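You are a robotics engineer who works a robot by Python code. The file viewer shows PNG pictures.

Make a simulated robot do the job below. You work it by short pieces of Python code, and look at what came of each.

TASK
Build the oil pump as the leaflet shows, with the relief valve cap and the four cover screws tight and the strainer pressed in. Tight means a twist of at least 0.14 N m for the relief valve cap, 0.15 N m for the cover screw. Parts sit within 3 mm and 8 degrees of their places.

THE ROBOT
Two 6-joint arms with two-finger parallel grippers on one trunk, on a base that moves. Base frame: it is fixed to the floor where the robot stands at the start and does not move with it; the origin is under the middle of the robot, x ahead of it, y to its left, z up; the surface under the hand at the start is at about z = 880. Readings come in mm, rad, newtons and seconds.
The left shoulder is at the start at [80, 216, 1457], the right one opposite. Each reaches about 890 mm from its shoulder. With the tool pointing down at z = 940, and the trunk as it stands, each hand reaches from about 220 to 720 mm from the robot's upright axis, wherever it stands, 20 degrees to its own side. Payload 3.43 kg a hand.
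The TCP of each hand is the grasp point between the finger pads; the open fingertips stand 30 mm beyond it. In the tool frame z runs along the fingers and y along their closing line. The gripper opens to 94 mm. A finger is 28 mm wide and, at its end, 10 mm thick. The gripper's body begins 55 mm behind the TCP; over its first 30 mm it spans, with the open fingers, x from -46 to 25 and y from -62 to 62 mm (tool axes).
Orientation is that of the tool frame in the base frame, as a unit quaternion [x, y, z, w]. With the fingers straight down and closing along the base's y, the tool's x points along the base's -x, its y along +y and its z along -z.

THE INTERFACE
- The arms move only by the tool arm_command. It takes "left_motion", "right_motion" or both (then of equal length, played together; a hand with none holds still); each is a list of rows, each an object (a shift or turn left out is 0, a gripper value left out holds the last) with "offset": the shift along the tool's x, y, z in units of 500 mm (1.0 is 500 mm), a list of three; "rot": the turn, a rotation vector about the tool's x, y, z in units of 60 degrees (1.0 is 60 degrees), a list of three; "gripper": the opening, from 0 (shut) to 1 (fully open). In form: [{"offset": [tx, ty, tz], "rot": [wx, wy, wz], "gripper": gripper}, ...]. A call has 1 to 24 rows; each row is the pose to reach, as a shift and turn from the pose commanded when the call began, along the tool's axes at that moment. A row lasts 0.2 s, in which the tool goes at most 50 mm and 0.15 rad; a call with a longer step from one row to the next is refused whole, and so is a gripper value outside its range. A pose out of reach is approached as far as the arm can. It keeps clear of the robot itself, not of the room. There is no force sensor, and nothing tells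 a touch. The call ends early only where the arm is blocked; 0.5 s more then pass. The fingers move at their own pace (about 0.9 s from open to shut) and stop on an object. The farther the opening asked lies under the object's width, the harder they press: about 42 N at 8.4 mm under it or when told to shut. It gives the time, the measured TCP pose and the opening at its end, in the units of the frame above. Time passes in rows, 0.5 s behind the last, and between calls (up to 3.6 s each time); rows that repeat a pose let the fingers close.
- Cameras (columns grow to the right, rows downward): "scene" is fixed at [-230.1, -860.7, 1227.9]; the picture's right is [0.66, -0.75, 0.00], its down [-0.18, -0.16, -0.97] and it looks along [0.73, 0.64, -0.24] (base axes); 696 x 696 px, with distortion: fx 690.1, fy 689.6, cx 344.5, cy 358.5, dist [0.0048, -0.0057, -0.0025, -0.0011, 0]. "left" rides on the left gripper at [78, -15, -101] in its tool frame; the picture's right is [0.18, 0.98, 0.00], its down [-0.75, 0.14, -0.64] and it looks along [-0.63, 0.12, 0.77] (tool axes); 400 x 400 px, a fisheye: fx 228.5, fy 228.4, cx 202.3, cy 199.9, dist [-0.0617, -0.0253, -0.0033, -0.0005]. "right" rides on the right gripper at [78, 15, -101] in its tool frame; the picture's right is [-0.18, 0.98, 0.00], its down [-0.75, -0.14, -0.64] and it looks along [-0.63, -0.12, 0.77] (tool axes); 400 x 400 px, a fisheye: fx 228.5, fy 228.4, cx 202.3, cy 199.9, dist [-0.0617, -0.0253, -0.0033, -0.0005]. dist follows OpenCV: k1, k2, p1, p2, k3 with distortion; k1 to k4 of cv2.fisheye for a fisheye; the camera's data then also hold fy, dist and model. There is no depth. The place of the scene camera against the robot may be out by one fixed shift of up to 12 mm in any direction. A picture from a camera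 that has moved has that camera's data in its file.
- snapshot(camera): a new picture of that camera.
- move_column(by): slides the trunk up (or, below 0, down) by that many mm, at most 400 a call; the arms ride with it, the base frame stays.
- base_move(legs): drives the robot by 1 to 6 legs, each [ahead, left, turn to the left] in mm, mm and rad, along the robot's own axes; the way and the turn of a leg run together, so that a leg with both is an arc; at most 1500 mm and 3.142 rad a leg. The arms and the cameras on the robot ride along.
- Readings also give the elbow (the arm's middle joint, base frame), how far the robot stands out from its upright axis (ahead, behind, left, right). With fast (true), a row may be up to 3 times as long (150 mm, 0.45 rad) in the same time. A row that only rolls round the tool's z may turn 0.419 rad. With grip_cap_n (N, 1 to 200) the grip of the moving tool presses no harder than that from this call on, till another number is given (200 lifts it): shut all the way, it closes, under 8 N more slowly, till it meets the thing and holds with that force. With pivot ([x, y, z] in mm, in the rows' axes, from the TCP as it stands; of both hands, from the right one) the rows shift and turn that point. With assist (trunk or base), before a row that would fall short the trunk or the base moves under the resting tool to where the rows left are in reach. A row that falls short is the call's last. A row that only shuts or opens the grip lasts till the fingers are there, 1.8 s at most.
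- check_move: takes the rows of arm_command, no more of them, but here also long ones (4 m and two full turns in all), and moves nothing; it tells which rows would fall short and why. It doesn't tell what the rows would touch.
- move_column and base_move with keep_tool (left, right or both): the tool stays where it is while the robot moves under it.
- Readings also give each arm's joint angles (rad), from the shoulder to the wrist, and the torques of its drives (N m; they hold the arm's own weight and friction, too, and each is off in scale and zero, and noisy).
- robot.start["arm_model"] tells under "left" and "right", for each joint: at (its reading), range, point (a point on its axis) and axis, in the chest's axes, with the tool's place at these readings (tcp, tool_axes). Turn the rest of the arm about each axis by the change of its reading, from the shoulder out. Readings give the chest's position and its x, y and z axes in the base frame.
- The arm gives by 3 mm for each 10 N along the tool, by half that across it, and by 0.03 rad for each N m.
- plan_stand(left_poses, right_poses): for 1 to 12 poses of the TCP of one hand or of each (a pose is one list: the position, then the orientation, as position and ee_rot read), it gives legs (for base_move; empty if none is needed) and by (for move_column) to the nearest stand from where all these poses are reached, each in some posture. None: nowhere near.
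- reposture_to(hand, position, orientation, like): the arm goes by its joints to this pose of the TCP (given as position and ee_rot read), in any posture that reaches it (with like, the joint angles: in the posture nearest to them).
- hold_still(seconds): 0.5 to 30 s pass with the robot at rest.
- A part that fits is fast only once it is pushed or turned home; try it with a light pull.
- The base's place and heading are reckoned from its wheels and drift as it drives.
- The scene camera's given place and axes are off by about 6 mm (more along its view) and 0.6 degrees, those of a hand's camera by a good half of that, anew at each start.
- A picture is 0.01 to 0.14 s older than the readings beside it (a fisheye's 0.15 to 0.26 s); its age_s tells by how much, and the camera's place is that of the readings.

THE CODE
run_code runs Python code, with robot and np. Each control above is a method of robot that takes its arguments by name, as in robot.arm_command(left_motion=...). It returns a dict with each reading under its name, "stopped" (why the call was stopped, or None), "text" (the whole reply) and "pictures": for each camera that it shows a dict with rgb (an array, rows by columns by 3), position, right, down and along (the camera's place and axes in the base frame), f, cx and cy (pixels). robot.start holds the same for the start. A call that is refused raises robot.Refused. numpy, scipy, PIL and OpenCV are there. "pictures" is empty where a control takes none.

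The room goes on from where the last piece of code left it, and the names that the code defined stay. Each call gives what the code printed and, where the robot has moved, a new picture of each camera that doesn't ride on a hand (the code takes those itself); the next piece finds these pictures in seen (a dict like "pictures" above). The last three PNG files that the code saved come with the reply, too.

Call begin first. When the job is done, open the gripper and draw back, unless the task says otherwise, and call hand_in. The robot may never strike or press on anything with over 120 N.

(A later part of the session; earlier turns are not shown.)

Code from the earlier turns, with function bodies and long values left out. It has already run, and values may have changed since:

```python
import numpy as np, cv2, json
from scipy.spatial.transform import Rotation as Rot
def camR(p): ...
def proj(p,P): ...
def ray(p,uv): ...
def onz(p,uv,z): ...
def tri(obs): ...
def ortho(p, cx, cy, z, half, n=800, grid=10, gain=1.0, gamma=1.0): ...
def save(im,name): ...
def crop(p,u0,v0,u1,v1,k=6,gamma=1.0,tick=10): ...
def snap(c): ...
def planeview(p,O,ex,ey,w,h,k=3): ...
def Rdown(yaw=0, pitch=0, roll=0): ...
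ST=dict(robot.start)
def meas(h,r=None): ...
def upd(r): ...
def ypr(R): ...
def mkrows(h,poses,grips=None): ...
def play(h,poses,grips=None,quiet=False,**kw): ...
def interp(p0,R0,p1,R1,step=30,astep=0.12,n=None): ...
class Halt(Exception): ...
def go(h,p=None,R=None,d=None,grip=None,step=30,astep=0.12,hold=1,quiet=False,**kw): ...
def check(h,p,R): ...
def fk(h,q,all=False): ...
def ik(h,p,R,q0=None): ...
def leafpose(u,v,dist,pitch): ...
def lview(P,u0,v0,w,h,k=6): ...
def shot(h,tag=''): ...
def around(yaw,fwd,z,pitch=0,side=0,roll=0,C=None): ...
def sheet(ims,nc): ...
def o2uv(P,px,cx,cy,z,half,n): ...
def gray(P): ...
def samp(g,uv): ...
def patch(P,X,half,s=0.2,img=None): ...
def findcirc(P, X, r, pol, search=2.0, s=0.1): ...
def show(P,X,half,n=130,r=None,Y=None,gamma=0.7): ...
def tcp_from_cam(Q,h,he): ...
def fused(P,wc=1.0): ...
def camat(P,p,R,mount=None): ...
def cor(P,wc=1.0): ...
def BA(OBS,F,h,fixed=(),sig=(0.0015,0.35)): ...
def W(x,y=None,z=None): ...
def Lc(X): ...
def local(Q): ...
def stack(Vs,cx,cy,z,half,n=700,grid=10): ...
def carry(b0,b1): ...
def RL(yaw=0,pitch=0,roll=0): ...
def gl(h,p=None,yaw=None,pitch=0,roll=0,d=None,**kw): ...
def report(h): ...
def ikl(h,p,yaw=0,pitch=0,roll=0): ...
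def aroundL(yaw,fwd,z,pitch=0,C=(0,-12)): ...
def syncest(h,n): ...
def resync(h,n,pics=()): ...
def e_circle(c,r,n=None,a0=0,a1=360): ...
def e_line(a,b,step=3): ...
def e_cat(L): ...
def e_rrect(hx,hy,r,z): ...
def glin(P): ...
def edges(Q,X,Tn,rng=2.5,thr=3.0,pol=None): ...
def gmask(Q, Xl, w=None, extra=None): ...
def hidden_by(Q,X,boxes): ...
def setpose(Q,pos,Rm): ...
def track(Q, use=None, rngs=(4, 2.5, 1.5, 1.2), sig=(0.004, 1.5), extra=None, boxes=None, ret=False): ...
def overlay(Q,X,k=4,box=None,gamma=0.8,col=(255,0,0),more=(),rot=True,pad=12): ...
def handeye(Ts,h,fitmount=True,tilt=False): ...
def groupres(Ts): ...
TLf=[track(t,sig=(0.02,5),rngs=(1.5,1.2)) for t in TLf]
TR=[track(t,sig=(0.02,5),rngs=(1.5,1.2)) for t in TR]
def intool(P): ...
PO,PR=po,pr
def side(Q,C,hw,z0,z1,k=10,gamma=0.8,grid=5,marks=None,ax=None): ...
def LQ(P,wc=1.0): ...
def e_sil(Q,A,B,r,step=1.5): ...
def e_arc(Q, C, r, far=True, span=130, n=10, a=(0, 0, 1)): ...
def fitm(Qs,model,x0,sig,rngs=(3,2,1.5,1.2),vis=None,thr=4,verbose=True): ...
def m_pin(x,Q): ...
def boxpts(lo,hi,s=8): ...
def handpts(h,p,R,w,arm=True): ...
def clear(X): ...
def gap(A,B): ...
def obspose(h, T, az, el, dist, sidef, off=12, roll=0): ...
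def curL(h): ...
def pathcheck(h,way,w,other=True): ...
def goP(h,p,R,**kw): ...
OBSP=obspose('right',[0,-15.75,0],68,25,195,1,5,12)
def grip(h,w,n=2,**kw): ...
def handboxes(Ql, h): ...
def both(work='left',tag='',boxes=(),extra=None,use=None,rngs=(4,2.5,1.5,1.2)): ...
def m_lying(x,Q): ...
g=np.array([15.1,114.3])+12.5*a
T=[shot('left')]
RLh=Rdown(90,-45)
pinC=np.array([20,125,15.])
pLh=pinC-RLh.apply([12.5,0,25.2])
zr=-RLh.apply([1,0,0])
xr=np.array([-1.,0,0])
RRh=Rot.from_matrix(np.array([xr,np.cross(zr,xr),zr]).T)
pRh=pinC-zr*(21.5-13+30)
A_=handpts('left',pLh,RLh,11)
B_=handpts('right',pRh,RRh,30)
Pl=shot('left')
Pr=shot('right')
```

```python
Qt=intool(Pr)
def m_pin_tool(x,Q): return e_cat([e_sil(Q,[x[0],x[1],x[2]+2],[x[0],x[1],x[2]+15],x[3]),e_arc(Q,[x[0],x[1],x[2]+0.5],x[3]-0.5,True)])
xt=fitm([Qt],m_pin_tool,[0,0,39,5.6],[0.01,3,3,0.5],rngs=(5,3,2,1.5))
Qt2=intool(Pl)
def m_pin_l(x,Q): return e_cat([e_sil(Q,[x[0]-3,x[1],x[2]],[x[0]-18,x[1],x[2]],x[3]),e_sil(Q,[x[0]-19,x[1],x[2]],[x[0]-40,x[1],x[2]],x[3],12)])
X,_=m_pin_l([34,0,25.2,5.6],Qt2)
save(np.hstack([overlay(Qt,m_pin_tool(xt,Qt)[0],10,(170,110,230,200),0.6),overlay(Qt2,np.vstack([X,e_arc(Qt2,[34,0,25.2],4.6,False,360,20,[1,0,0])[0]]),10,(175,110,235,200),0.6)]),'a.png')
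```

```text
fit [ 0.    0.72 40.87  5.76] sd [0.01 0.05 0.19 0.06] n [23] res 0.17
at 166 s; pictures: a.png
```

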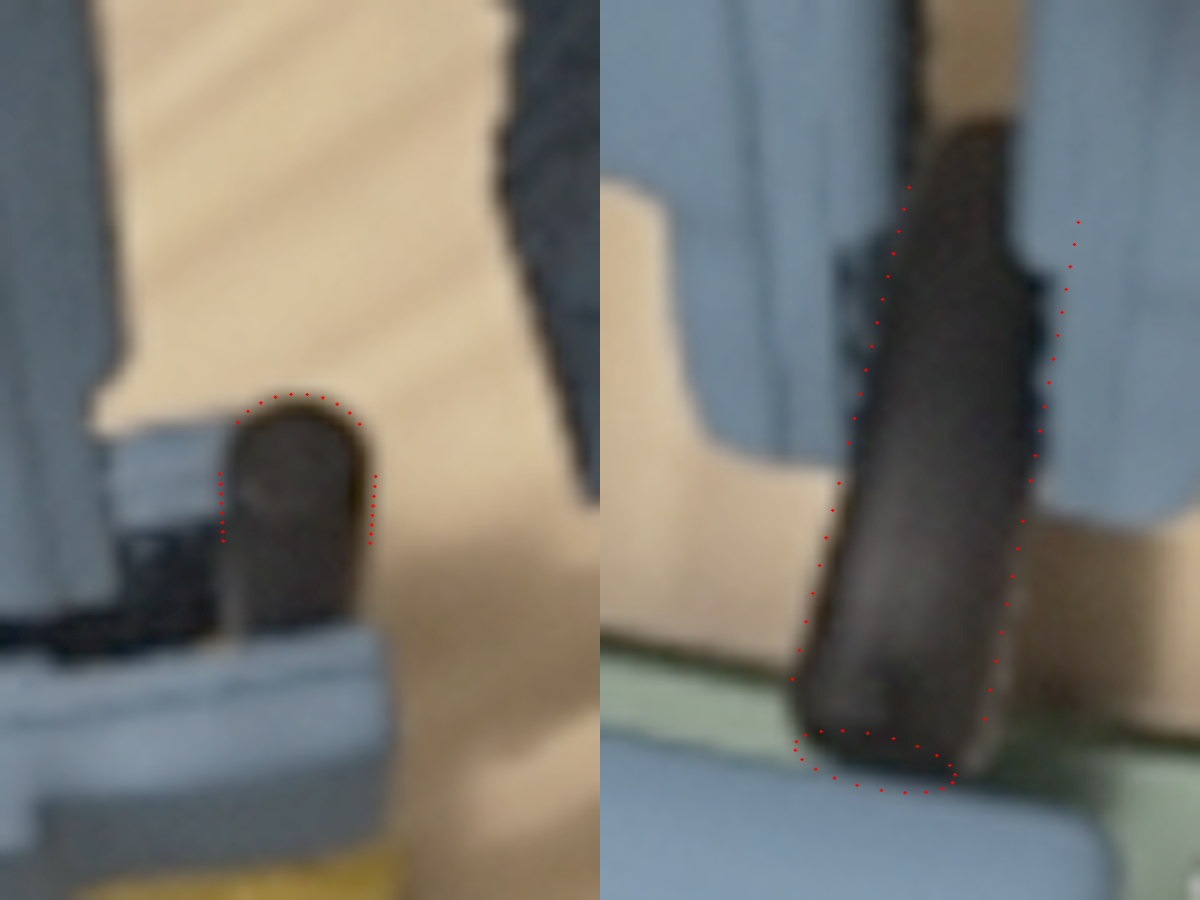

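```python
pR2=pRh+zr*1.3+RRh.apply([0,0.7,0])
goP('right',pR2,RRh,step=6,hold=2,grip=22)
T=[shot('right')]
grip('right',0,4,grip_cap_n=15);T.append(shot('right'))
assert ST['right_width']>10
grip('left',30,3);T.append(shot('right'))
goP('left',pLh+zr*30-RLh.apply([0,0,10]),RLh,step=6,hold=2);T.append(shot('right'));Pl=shot('left')
report('right')
save(sheet([crop(P,165,105,240,200,5,0.6,0)[::-1,::-1] for P in T],4),'a.png')
save(crop(Pl,130,30,270,170,7,0.6,0)[::-1,::-1],'b.png')
```

```text
right t=167.4 cmdL=[20.   99.19 41.8 ] ypr=[ 0. -0. 45.] err=[-0.52  0.79  0.52] rerr=[ 0.05 -0.38  0.13] w=21.9 q=[-0.32  0.42  1.13  0.76 -1.32  0.2 ] 
right t=169.7 cmdL=[20.   99.19 41.8 ] ypr=[ 0. -0. 45.] err=[-0.71  1.25  0.32] rerr=[ 0.05 -0.38  0.13] w=11.2 q=[-0.32  0.42  1.13  0.76 -1.32  0.21] 
left t=171.1 cmdL=[ 20.   151.66  23.98] ypr=[ 90. -45.  -0.] err=[ 1.04 -0.83  0.04] rerr=[-0.31  0.09  0.35] w=29.8 q=[ 0.14  0.36  1.15  0.78 -1.63  1.43] 
left t=172.8 cmdL=[ 20.   179.94   9.84] ypr=[ 90. -45.  -0.] err=[ 0.49  0.31 -0.62] rerr=[-0.37 -0.    0.38] w=29.8 q=[ 0.2   0.39  1.06  0.77 -1.63  1.35] 
right t=172.8 cmdL=[20.   99.19 41.8 ] ypr=[ 0. -0. 45.] err=[ 0.96 -0.65  1.52] rerr=[ 0.05 -0.38  0.13] w=11.2 q=[-0.32  0.42  1.13  0.76 -1.33  0.21]
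at 173 s; pictures: scene, a.png, b.png
```

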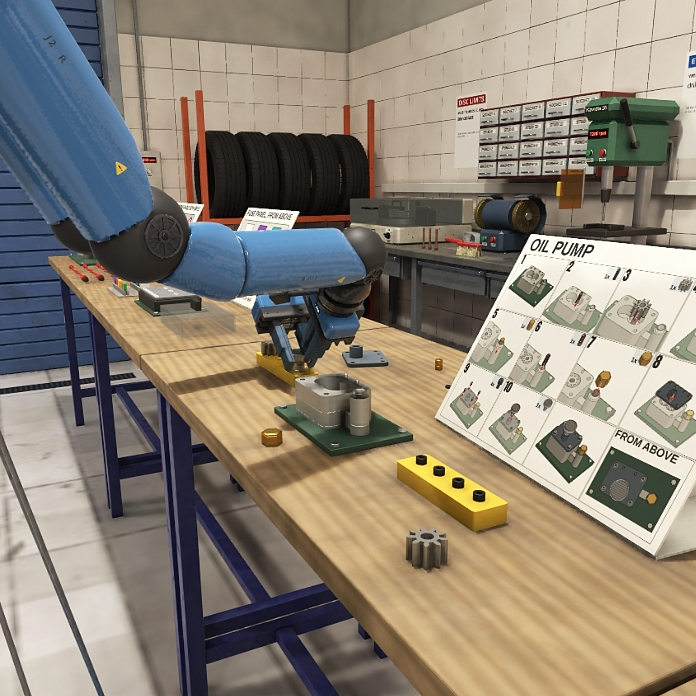

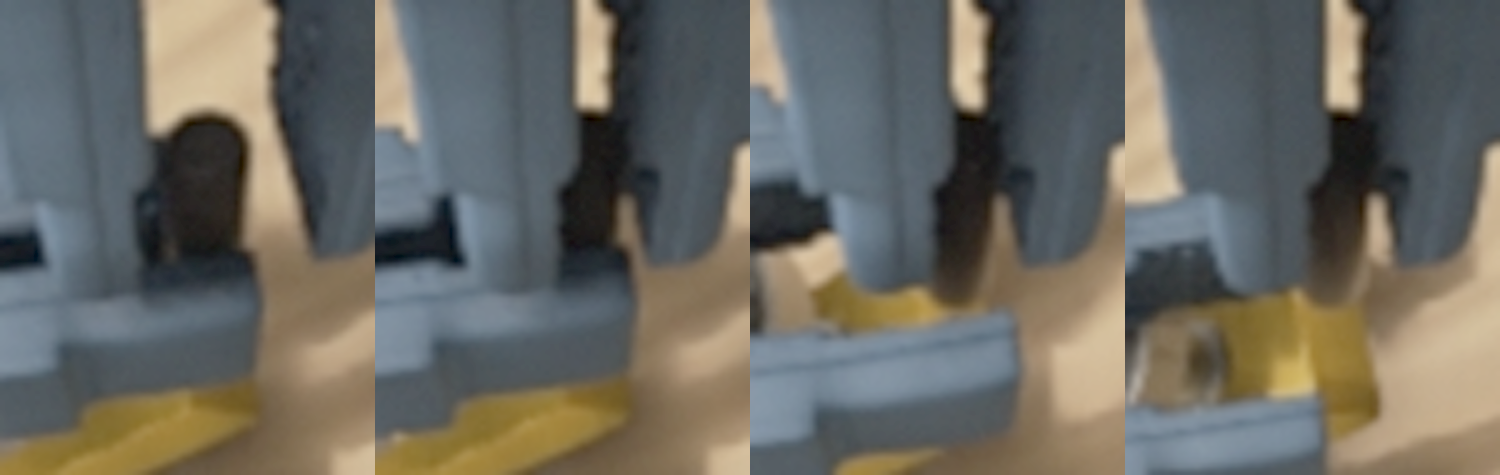

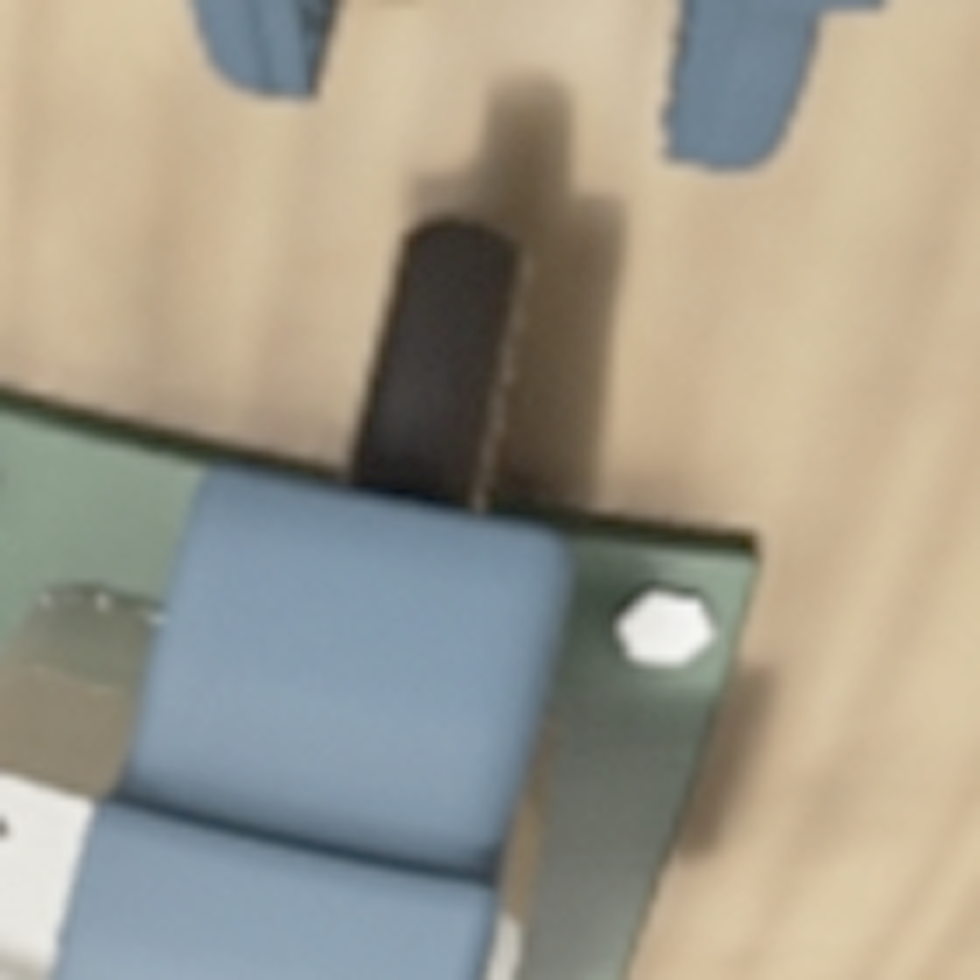

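```python
goP('left',[20,200,70],RLh,step=20)
goP('right',[15,70,80],RRh,step=10,astep=0.08)
gl('right',[0,-15.75,82],0,step=12,astep=0.07,hold=2)
A_=handpts('right',np.array([0,-15.75,30]),Rdown(0),30)
for az,el,dist,off,roll in [(-70,25,170,3,12),(-75,25,170,5,15),(-70,28,160,3,15),(-80,25,165,0,15),(-65,25,160,0,12)]:
    p,R=obspose('left',[0,-15.75,0],az,el,dist,-1,off,roll);B_=handpts('left',p,R,0)
    q,e,m=ik('left',W(p),PR*R,[-0.2,0.3,0,1.1,-1.1,-1.4,0.3]);print((az,el,dist,off,roll),p,q,round(e,1),round(m,2),clear(B_),gap(A_,B_))
```

```text
left t=174.1 cmdL=[ 20. 200.  70.] ypr=[ 90. -45.  -0.] err=[-0.67  0.4   0.52] rerr=[-0.22  0.03  0.37] w=29.8 q=[ 0.24  0.38  1.27  0.79 -1.8   1.46] 
right t=175.6 cmdL=[15. 70. 80.] ypr=[ 0. -0. 45.] err=[-0.62 -0.22  0.82] rerr=[ 0.05 -0.38  0.13] w=11.2 q=[-0.26  0.37  1.33  0.76 -1.47  0.27] 
right t=179.3 cmdL=[ -0.   -15.75  82.  ] ypr=[ 0. -0.  0.] err=[-1.58 -0.98  1.12] rerr=[-0.09 -0.14  0.04] w=11.2 q=[-0.39  0.4   1.48 -0.   -1.87  0.39] 
(-70, 25, 170, 3, 12) [48.51 67.02 32.95] [ 0.03  0.31  0.    1.09  1.16 -1.26 -0.24] 0.0 0.75 {'body': 3, 'rackL': 17} 33.6
(-75, 25, 170, 5, 15) [52.83 58.13 34.56] [ 0.02  0.4   0.    0.96  1.14 -1.35 -0.35] 0.0 0.66 {'body': 5, 'rackL': 19} 29.1
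(-70, 28, 160, 3, 15) [52.48 55.22 34.82] [-0.01  0.31  0.    1.12  1.09 -1.24 -0.22] 0.0 0.76 {'body': 7, 'rackL': 29} 18.1
(-80, 25, 165, 0, 15) [67.3  55.07 37.22] [ 0.02  0.45  0.    0.87  1.17 -1.33 -0.43] 0.0 0.68 {'body': 20, 'rackL': 19} 27.7
(-65, 25, 160, 0, 12) [48.2  67.7  31.37] [ 0.01  0.22  0.    1.19  1.16 -1.13 -0.18] 0.0 0.88 {'body': 4, 'rackL': 17} 29.4
at 179 s; pictures: scene
```

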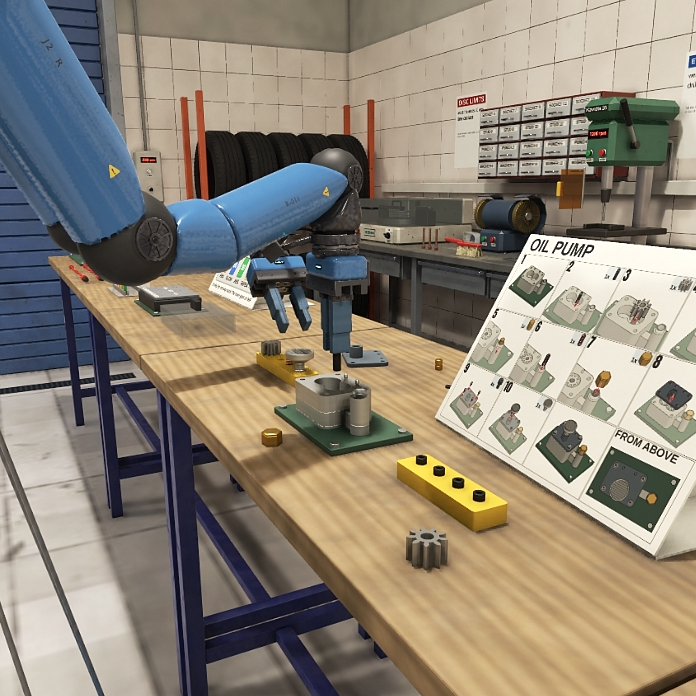

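```python
OBSL=obspose('left',[0,-15.75,5],-78,26,175,-1,0,17);B_=handpts('left',*OBSL,0);print(OBSL[0],clear(B_),gap(A_,B_))
way=[([60,170,100],OBSL[1]),(OBSL[0]+[0,30,40],OBSL[1]),OBSL]
pathcheck('left',way,0)
assert min(clear(B_).values())>14
for p,R in way: goP('left',p,R,grip=0,step=20)
gl('right',[0,-15.75,66],step=6,hold=2)
A,B=both('right','pin',boxes=[([-7,-23,3],[7,-9,40])],rngs=(6,4,2.5,1.5,1.2))
save(sheet([cv2.resize(overlay(t,t['obs'][0],5,None),(800,640)) for t in (A,B)],2),'a.png')
save(sheet([side(t,(0,-15.75),22,-10,60,14) for t in (A,B)],2),'b.png')
```

```text
[62.94 64.27 50.07] {'body': 23, 'rackL': 28} 26.0
path left joint margin 0.25 gap to other 38.4 {'rackL': 28, 'body': 23} q end [ 0.03  0.39  0.    1.02  1.14 -1.34 -0.37]
left t=182.3 cmdL=[ 60. 170. 100.] ypr=[  4.37  15.24 -62.98] err=[-0.79  0.95 -0.68] rerr=[-0.24  0.03 -0.05] w=0.3 q=[ 0.25  0.4   1.17  1.12 -1.61 -0.32] 
left t=183.6 cmdL=[62.94 94.27 90.07] ypr=[  4.37  15.24 -62.98] err=[ 0.38  0.96 -0.36] rerr=[-0.02  0.14  0.07] w=0.3 q=[ 0.09  0.37  1.18  1.12 -1.46 -0.27] 
left t=184.6 cmdL=[62.94 64.27 50.07] ypr=[  4.37  15.24 -62.98] err=[ 0.47  0.04 -1.06] rerr=[-0.02  0.14  0.07] w=0.3 q=[ 0.03  0.39  1.02  1.14 -1.34 -0.37] 
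right t=185.7 cmdL=[  0.   -15.75  66.  ] ypr=[ 0. -0.  0.] err=[-0.42 -0.92  0.62] rerr=[-0.11 -0.02  0.04] w=11.2 q=[-0.39  0.39  1.43 -0.   -1.82  0.39] 
work tcp [  0.49 -16.21  67.28] [ 0.21  0.01 -0.35] (248, 0.24) vs cmd [ 0.49 -0.46  1.28] | obs [ 0.11  0.18 -0.33] (250, 0.25)
at 186 s; pictures: scene, a.png, b.png
```

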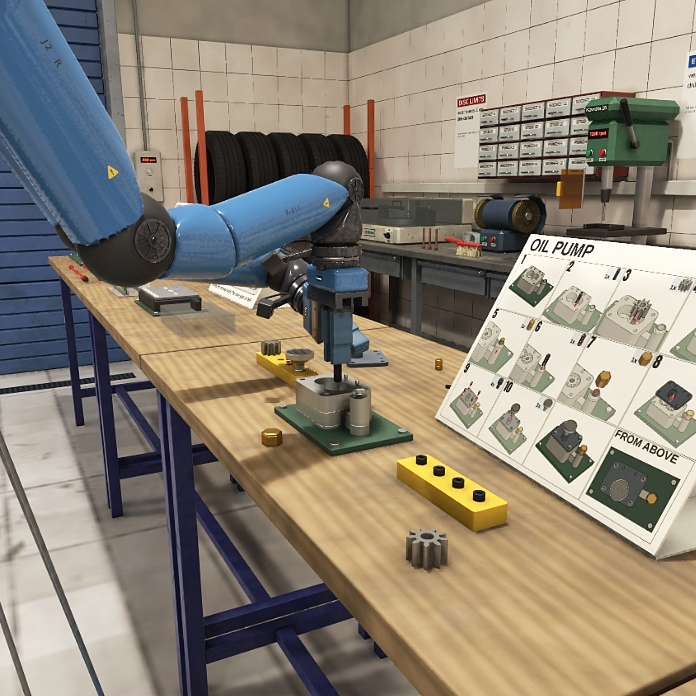

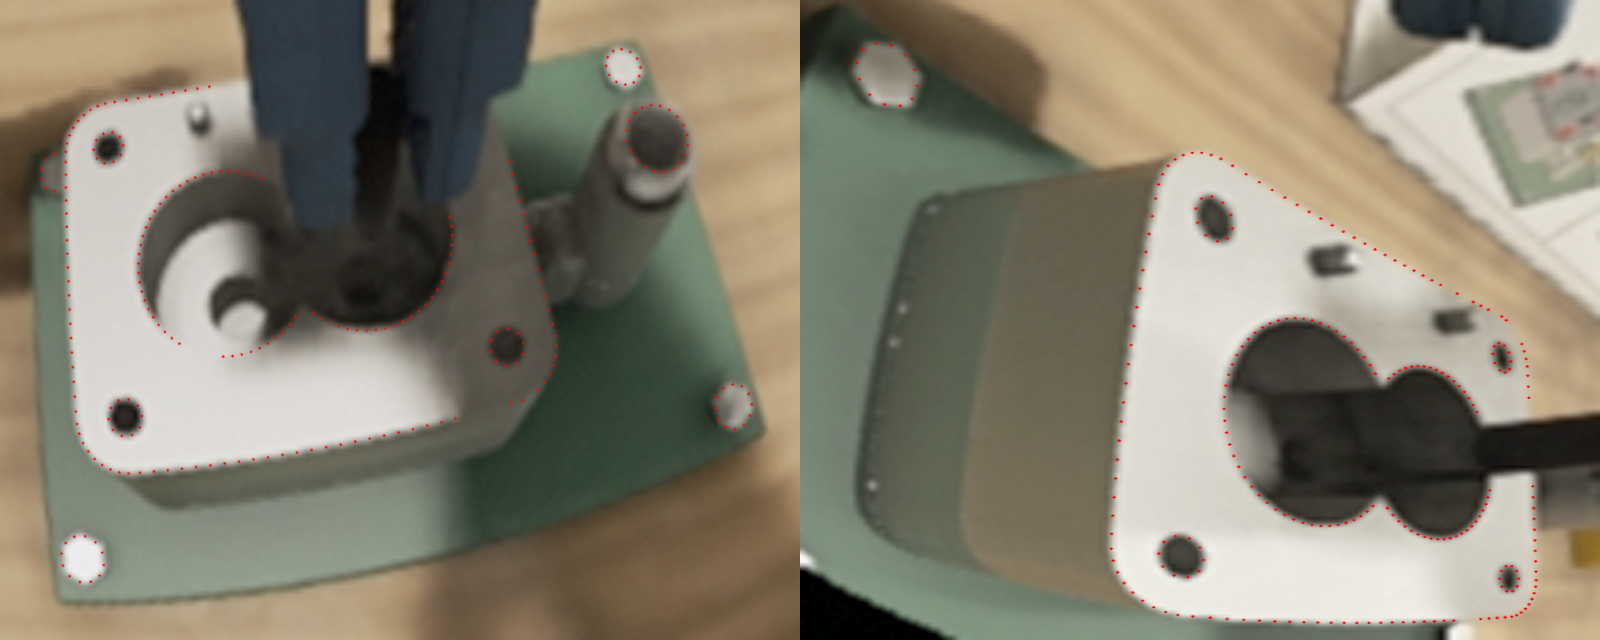

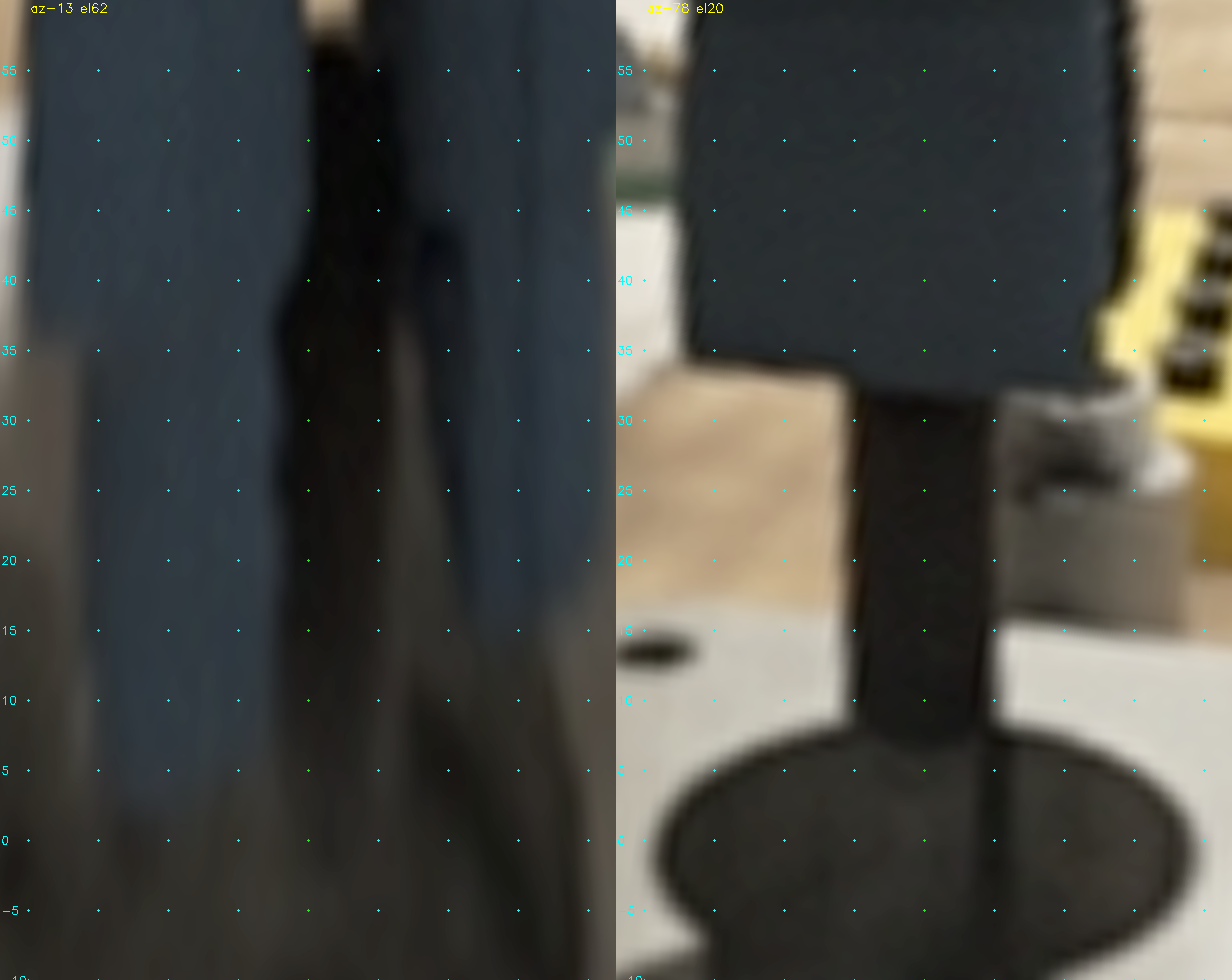

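```python
def totool(A,B):
    Ri=A['tR'].inv();return setpose(B,Ri.apply(B['position']-A['tp']),Ri.as_matrix()@camR(B).T)
PAIRS=[(A,B)]
for yw,z in [(0,72),(45,72),(85,72)]:
    gl('right',[0,-15.75,z],yw,step=6,astep=0.08,hold=2,quiet=True)
    PAIRS.append(both('right','pin',boxes=[([-7,-23,3],[7,-9,40])]))
report('right')
def m_held(x,Q,z0=38,r=None):
    # x: tip x,y,z, slopes dx/dz, dy/dz (per 30 mm), radius
    tip=np.array(x[:3]);a=np.array([x[3]/30,x[4]/30,1.])
    return e_cat([e_sil(Q,tip-a*2,tip-a*(59-z0),x[5],12),e_arc(Q,tip,x[5]-0.7,False,100,6,a)])
QT=[totool(a,b) for a,b in PAIRS]
xh=fitm(QT,m_held,[0,0,59,0,0,5.5],[2,2,3,2,2,.5])
for q in QT: fitm([q],m_held,xh,[1,1,1,.01,.01,.3])
save(sheet([cv2.resize(overlay(q,m_held(xh,q)[0],10),(500,400)) for q in QT],2),'a.png')
```

```text
work tcp [ -0.02 -15.79  72.38] [ 0.26  0.11 -0.31] (250, 0.26) vs cmd [-0.02 -0.04  0.38] | obs [ 0.17  0.1  -0.33] (261, 0.26)
work tcp [ -0.11 -15.59  73.3 ] [45.04 -0.28 -0.25] (228, 0.26) vs cmd [-0.11  0.16  1.3 ] | obs [ 0.09  0.11 -0.25] (249, 0.25)
work tcp [  0.28 -16.09  73.81] [84.92 -0.23 -0.23] (189, 0.19) vs cmd [ 0.28 -0.34  1.81] | obs [ 0.2   0.16 -0.32] (265, 0.26)
right t=191.3 cmdL=[ -0.   -15.75  72.  ] ypr=[85. -0.  0.] err=[-0.25  0.23  1.12] rerr=[-0.04 -0.25 -0.15] w=11.2 q=[-0.39  0.4   1.45 -0.   -1.84 -1.09] 
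fit [ 0.03 -0.6  59.61  0.08 -0.61  5.48] sd [0.07 0.1  0.07 0.17 0.24 0.03] n [30, 30, 30, 30] res 0.13
fit [-0.06 -0.73 59.28  0.08 -0.61  5.48] sd [0.19 0.9  0.47 0.01 0.01 0.06] n [30] res 0.14
fit [ 0.1  -0.62 59.59  0.08 -0.61  5.48] sd [0.19 0.89 0.41 0.01 0.01 0.06] n [30] res 0.11
fit [ 0.05 -0.62 59.53  0.08 -0.61  5.48] sd [0.5  0.76 0.41 0.01 0.01 0.06] n [30] res 0.1
fit [-0.12 -0.54 59.96  0.08 -0.61  5.49] sd [0.88 0.28 0.41 0.01 0.01 0.06] n [30] res 0.08
at 191 s; pictures: scene, a.png
```

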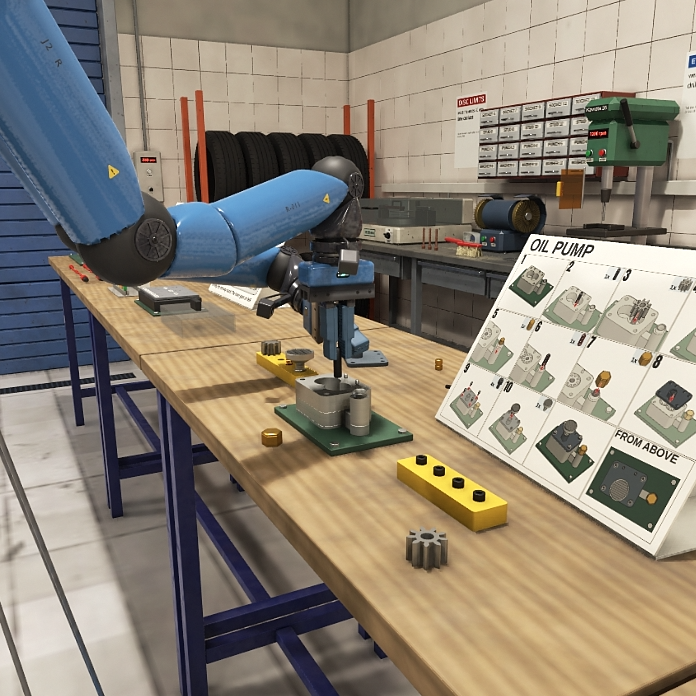

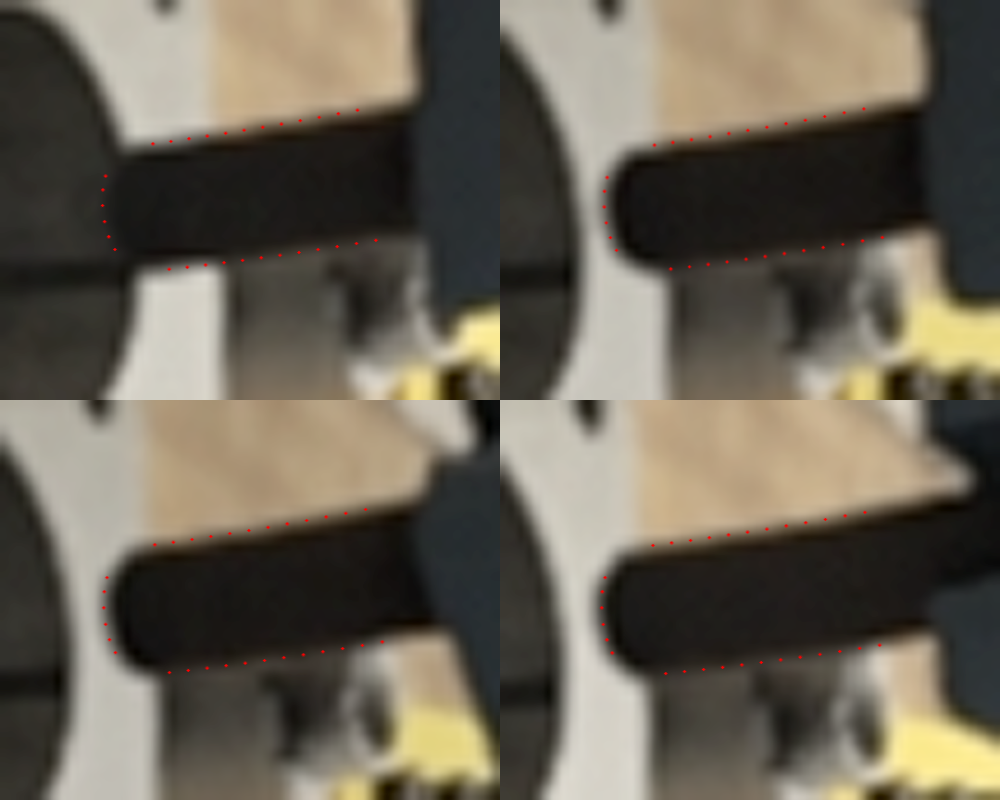

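```python
allT=TLf+TR
def vis_floor(Q,X):
    o=Q['position'];t=(0-o[2])/(X[:,2]-o[2]);Y=o+t[:,None]*(X-o)
    return gmask(Q,X)&((np.hypot(Y[:,0],Y[:,1]-15.75)<18.5)|(np.hypot(Y[:,0],Y[:,1]+15.75)<18.5))
hR=fitm(allT,lambda x,Q:e_circle(x[:3],x[3],24),[0,-15.75,-24,6],[1,1,2,1],vis=vis_floor,thr=2,rngs=(1.5,1.2,1))
hL=fitm(allT,lambda x,Q:e_circle(x[:3],x[3],24),[0,15.75,-24,7],[1,1,2,1],vis=vis_floor,thr=2,rngs=(1.5,1.2,1))
def look(h,tag='',**kw):
    return track(LQ(shot(h,tag),0.3),**kw)
def servo(h,pt,target,tol=0.15,n=5,verbose=True,dz=True,**kw):
    for i in range(n+1):
        A=look(h,'servo',**kw);X=A['tp']+A['tR'].apply(pt);e=np.array(target,float)-X
        if not dz: e[2]=0
        if verbose: print(' servo',i,'at',X,'ypr',ypr(A['tR']),A['fit'])
        if (np.linalg.norm(e[:2])<tol and abs(e[2])<0.6) or i==n: return A
        gl(h,d=e,quiet=True,hold=2,step=5)
tip=xh[:3]
gl('right',[0,-15.15,66],0,0,1.0,step=6,astep=0.08,hold=2)
A=look('right');print(A['tR'].apply([xh[3]/30,xh[4]/30,1]),A['tp']+A['tR'].apply(tip))
```

```text
fit [ -0.   -15.84 -24.13   6.23] sd [0.03 0.04 0.09 0.02] n [18, 17, 19, 10, 19, 20, 18, 17, 6, 15, 17, 14, 15, 17, 13, 24, 21, 22, 19, 20, 22, 8, 6, 17, 19, 16, 20, 18, 17, 13, 23, 24, 23, 20] res 0.1
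fit [  0.01  15.87 -24.58   7.28] sd [0.02 0.02 0.05 0.01] n [19, 12, 23, 6, 12, 19, 21, 21, 20, 22, 23, 21, 20, 24, 6, 20, 21, 22, 22, 23, 17, 22, 6, 21, 20, 23, 19, 23, 19, 24, 24, 21, 24, 20] res 0.19
right t=195.6 cmdL=[  0.   -15.15  66.  ] ypr=[ 0. -0.  1.] err=[ 0.35 -0.76  0.32] rerr=[-0.26 -0.2   0.16] w=11.2 q=[-0.38  0.39  1.44  0.01 -1.82  0.38] 
[-0.   -0.01 -1.  ] [  0.29 -15.41   7.46]
at 196 s; pictures: scene
```

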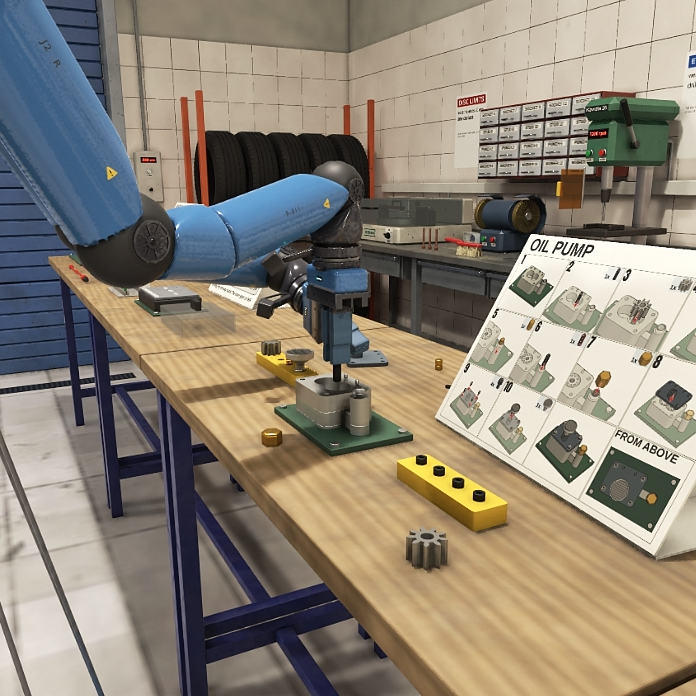

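```python
gl('right',d=[0,0,-29],step=6,hold=2)
A=servo('right',tip,[0,-15.85,-22])
for i in range(4):
    gl('right',d=[0,0,-1.5],hold=2,quiet=True);A=look('right');print(curL('right')[0],A['tp'],A['tp']+A['tR'].apply(tip),A['fit'],ST['right_width'],np.array(ST['right_joint torques'])[[1,3,5]])
B=look('left',boxes=handboxes(None,'right'))
save(sheet([side(t,(0,-15.75),28,-30,30,12,gamma=0.6) for t in (A,B)],2),'b.png')
```

```text
right t=197.1 cmdL=[ -0.   -15.15  37.  ] ypr=[ 0. -0.  1.] err=[-0.92 -0.33  0.72] rerr=[-0.15 -0.18  0.27] w=11.2 q=[-0.38  0.38  1.36  0.01 -1.73  0.38] 
 servo 0 at [  0.55 -15.85 -21.83] ypr [0.46 0.05 0.57] (232, 0.25)
 servo 1 at [  0.23 -14.93 -22.06] ypr [0.46 0.14 0.62] (231, 0.13)
 servo 2 at [  0.04 -15.89 -21.4 ] ypr [0.48 0.14 0.67] (229, 0.22)
[ -0.78 -16.07  35.39] [  0.13 -15.85  36.45] [  0.27 -15.81 -23.17] (232, 0.25) 11.2 [16.65  7.27  0.02]
[ -0.78 -16.07  33.89] [ -0.16 -16.3   35.02] [ -0.05 -16.21 -24.6 ] (229, 0.24) 11.2 [15.8   7.45  0.01]
[ -0.78 -16.07  32.39] [ -0.18 -16.15  33.55] [ -0.12 -16.06 -26.07] (221, 0.21) 11.2 [16.37  6.91  0.05]
[ -0.78 -16.07  30.89] [  0.08 -16.11  32.16] [  0.18 -16.04 -27.46] (224, 0.24) 11.2 [16.5   6.93  0.11]
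at 201 s; pictures: scene, b.png
```

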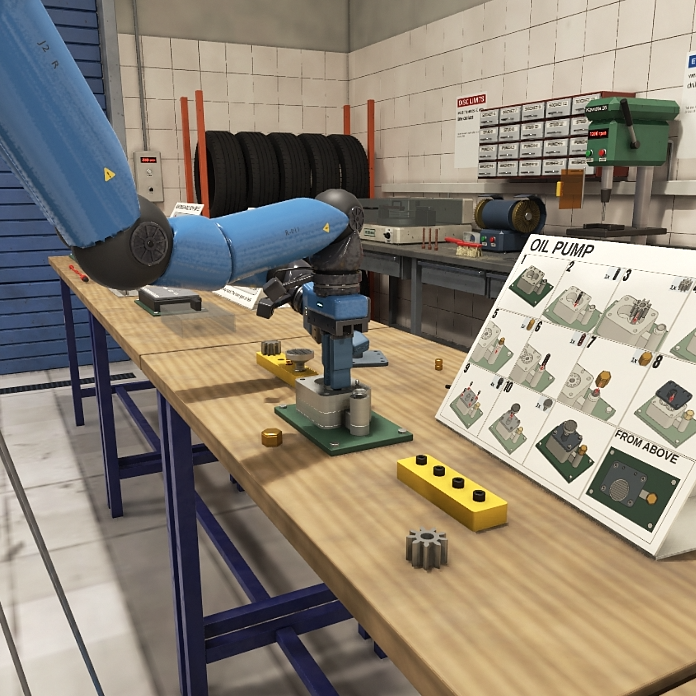

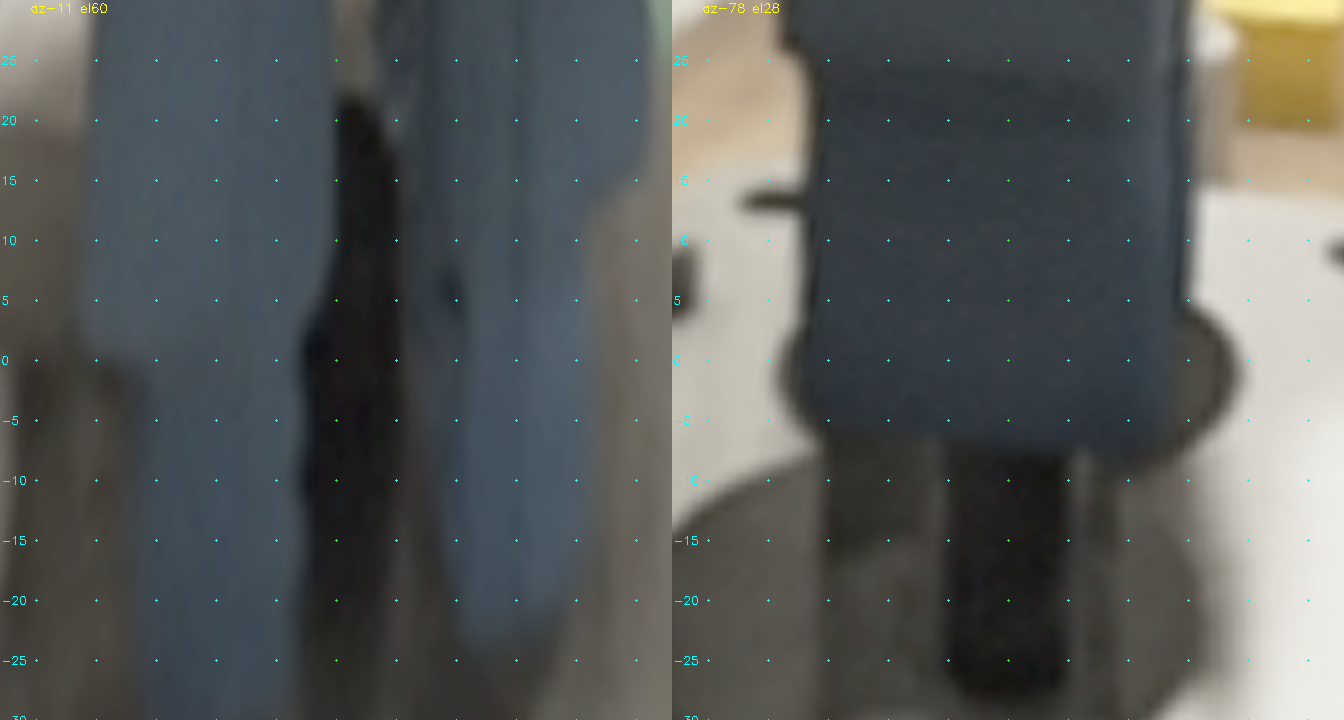

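```python
for i in range(3):
    gl('right',d=[0,0,-1.3],hold=2,quiet=True);A=look('right');print(curL('right')[0],A['tp'],A['tp']+A['tR'].apply(tip),A['fit'],ST['right_width'],np.array(ST['right_joint torques'])[[1,3,5]])
B=look('left',boxes=handboxes(None,'right'))
save(sheet([side(t,(0,-15.75),28,-35,30,12,gamma=0.6) for t in (A,B)],2),'b.png')
```

```text
[ -0.78 -16.07  29.59] [ -0.13 -16.    31.31] [ -0.03 -15.98 -28.31] (223, 0.19) 11.2 [15.35  6.56 -0.05]
[ -0.78 -16.07  28.29] [ -0.06 -15.88  31.16] [  0.01 -15.96 -28.45] (224, 0.21) 11.2 [15.16  6.02  0.08]
[ -0.78 -16.07  26.99] [ -0.06 -15.92  31.14] [  0.03 -15.96 -28.48] (227, 0.24) 11.2 [13.02  5.71 -0.03]
at 203 s; pictures: scene, b.png
```

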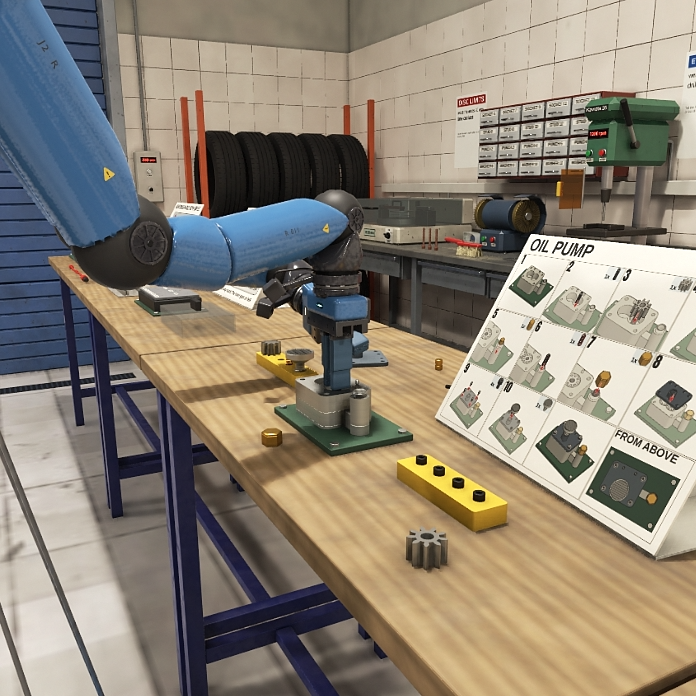

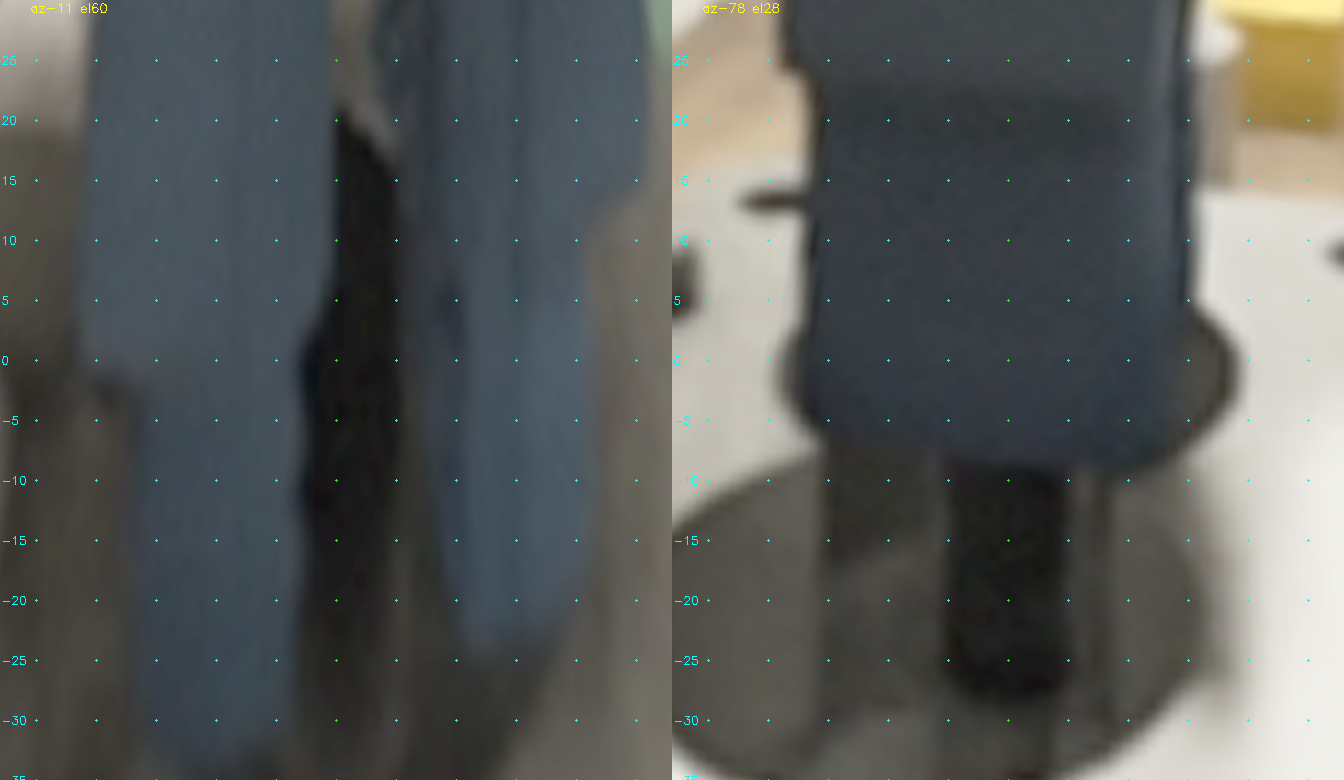

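```python
TIPZ={'left':30.7,'right':31.15}
gl('right',d=[0,0,3.4],hold=2)
A=look('right');print(A['tp'])
grip('right',16,3)
B1=look('left',boxes=handboxes(None,'right'))
grip('right',30,2);gl('right',d=[0,0,30],step=8,hold=2)
A,B=both('right')
save(sheet([side(t,(0,-15.75),28,-35,30,10,gamma=0.6) for t in (B1,A,B)],3),'b.png')
```

```text
right t=204.1 cmdL=[ -0.78 -16.07  30.39] ypr=[ 0. -0.  1.] err=[ 1.55 -0.85  0.13] rerr=[-0.24 -0.32  0.4 ] w=11.2 q=[-0.38  0.37  1.35  0.01 -1.71  0.38] 
[ -0.44 -16.36  31.48]
right t=205.3 cmdL=[ -0.78 -16.07  30.39] ypr=[ 0. -0.  1.] err=[ 1.57 -0.63  0.13] rerr=[-0.24 -0.32  0.4 ] w=15.7 q=[-0.38  0.38  1.34  0.01 -1.71  0.38] 
right t=206.3 cmdL=[ -0.78 -16.07  30.39] ypr=[ 0. -0.  1.] err=[ 1.77 -0.33  0.23] rerr=[-0.24 -0.32  0.4 ] w=29.9 q=[-0.38  0.38  1.34  0.01 -1.71  0.38] 
right t=207.6 cmdL=[ -0.78 -16.07  60.39] ypr=[ 0. -0.  1.] err=[-0.11 -1.02  0.33] rerr=[-0.24 -0.32  0.4 ] w=30.0 q=[-0.38  0.38  1.42  0.01 -1.8   0.38] 
work tcp [  0.04 -16.07  61.03] [0.49 0.28 0.63] (257, 0.27) vs cmd [0.81 0.   0.64] | obs [ 0.11  0.57 -0.76] (249, 0.27)
at 208 s; pictures: scene, b.png
```

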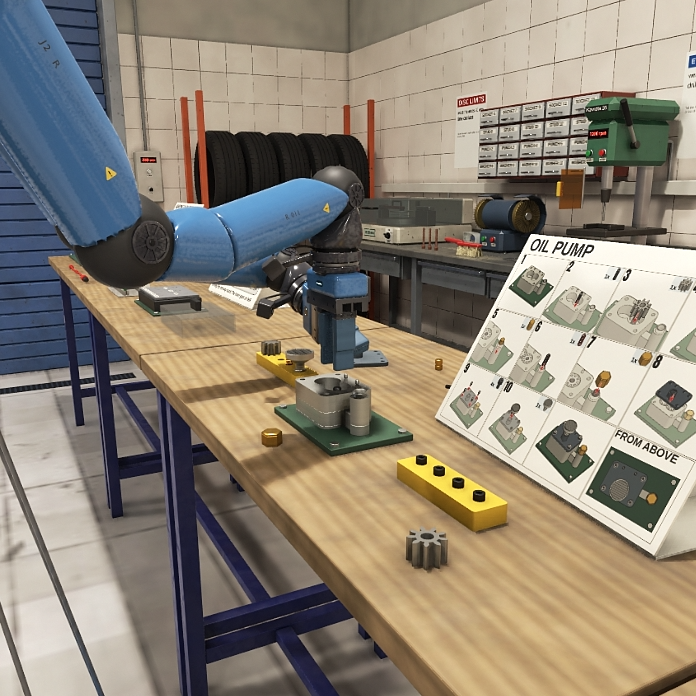

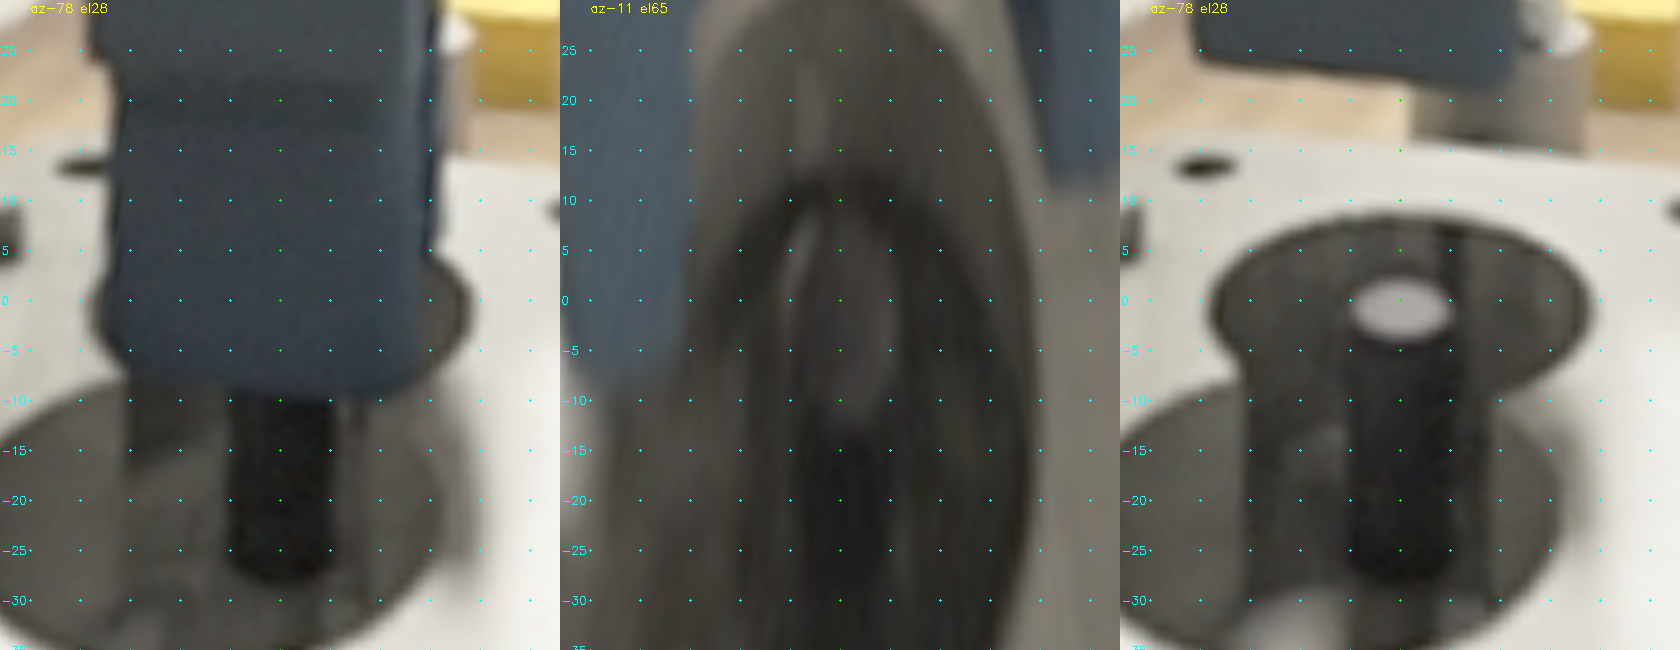

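```python
grip('right',0,2,grip_cap_n=200)
gl('right',[-0.5,-15.85,34],0,step=8,hold=2)
def probe(h,zs,xy=None,**kw):
    for z in zs:
        p=curL(h)[0];gl(h,[*(p[:2] if xy is None else xy),z],hold=2,quiet=True,step=3);A=look(h,**kw)
        print('cmd',curL(h)[0],'trk',A['tp'],ypr(A['tR']),A['fit'],ST[h+'_width'],np.array(ST[h+'_joint torques'])[[1,3,5,6]])
    return A
A=probe('right',[30,28,26,24])
gl('right',d=[0,0,50],step=10)
gl('right',[-60,-330,70],0,grip=70)
SG=[]
for a in [([-60,-391,30],0,0),([-80,-391,20],0,25),([-80,-375,20],50,0),([-80,-405,20],-50,0)]:
    gl('right',*a,hold=2);SG.append(shot('right','idler'))
QG=[LQ(P) for P in SG]
save(sheet([ortho(q,-96,-390,-34.5,30,500,10,gamma=0.6) for q in QG]+[stack(QG,-96,-390,z,30,500) for z in (-36,-34)],3),'a.png')
```

```text
right t=208.8 cmdL=[ -0.78 -16.07  60.39] ypr=[ 0. -0.  1.] err=[-0.36  0.07  0.03] rerr=[-0.24 -0.32  0.4 ] w=0.0 q=[-0.38  0.38  1.43  0.01 -1.8   0.38] 
right t=210.1 cmdL=[ -0.5  -15.85  34.  ] ypr=[ 0. -0.  0.] err=[ 0.28 -0.52 -0.48] rerr=[ 0.47 -0.02  0.27] w=0.0 q=[-0.39  0.38  1.35  0.01 -1.73  0.38] 
cmd [ -0.5  -15.85  30.  ] trk [ -0.09 -17.02  30.68] [ 0.43 -0.05  0.17] (237, 0.18) 0.0 [15.99  6.88  0.01 -0.01]
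cmd [ -0.5  -15.85  28.  ] trk [ -0.45 -16.04  30.15] [ 0.45 -0.06  0.17] (236, 0.15) 0.0 [15.04  5.64  0.26 -0.08]
cmd [ -0.5  -15.85  26.  ] trk [ -0.49 -16.04  30.14] [0.46 0.   0.18] (238, 0.12) 0.0 [13.06  4.2   0.41 -0.03]
cmd [ -0.5  -15.85  24.  ] trk [ -0.46 -15.98  30.11] [0.44 0.08 0.14] (234, 0.22) 0.0 [11.45  4.01  0.35 -0.02]
right t=214.6 cmdL=[ -0.5  -15.85  74.  ] ypr=[ 0. -0.  0.] err=[ 0.51 -0.53  0.82] rerr=[ 0.49 -0.13  0.4 ] w=0.0 q=[-0.39  0.39  1.45  0.01 -1.84  0.38] 
right t=217.4 cmdL=[ -60. -330.   70.] ypr=[ 0. -0.  0.] err=[-0.25  0.04 -0.38] rerr=[ 0.07 -0.34  0.16] w=69.8 q=[ 0.32  0.18  1.75  0.   -1.92 -0.32] 
right t=218.7 cmdL=[ -60. -391.   30.] ypr=[ 0. -0.  0.] err=[ 1.63  0.56 -0.18] rerr=[ 0.07 -0.34  0.16] w=69.8 q=[ 0.45  0.23  1.56  0.   -1.78 -0.45] 
right t=219.9 cmdL=[ -80. -391.   20.] ypr=[ 0. 25. -0.] err=[-0.1   0.57  0.52] rerr=[-0.16 -0.13  0.39] w=69.8 q=[ 0.58 -0.04  1.78  0.24 -1.38 -0.59] 
right t=222.2 cmdL=[ -80. -375.   20.] ypr=[50. -0.  0.] err=[ 1.   -0.62 -0.28] rerr=[-0.02 -0.16  0.07] w=69.8 q=[ 0.44  0.15  1.62  0.   -1.77 -1.31] 
right t=225.2 cmdL=[ -80. -405.   20.] ypr=[-50.  -0.   0.] err=[-0.84 -0.84  0.62] rerr=[-0.14 -0.08 -0.16] w=69.8 q=[ 0.5   0.19  1.57 -0.   -1.76  0.38]
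at 225 s; pictures: scene, a.png
```

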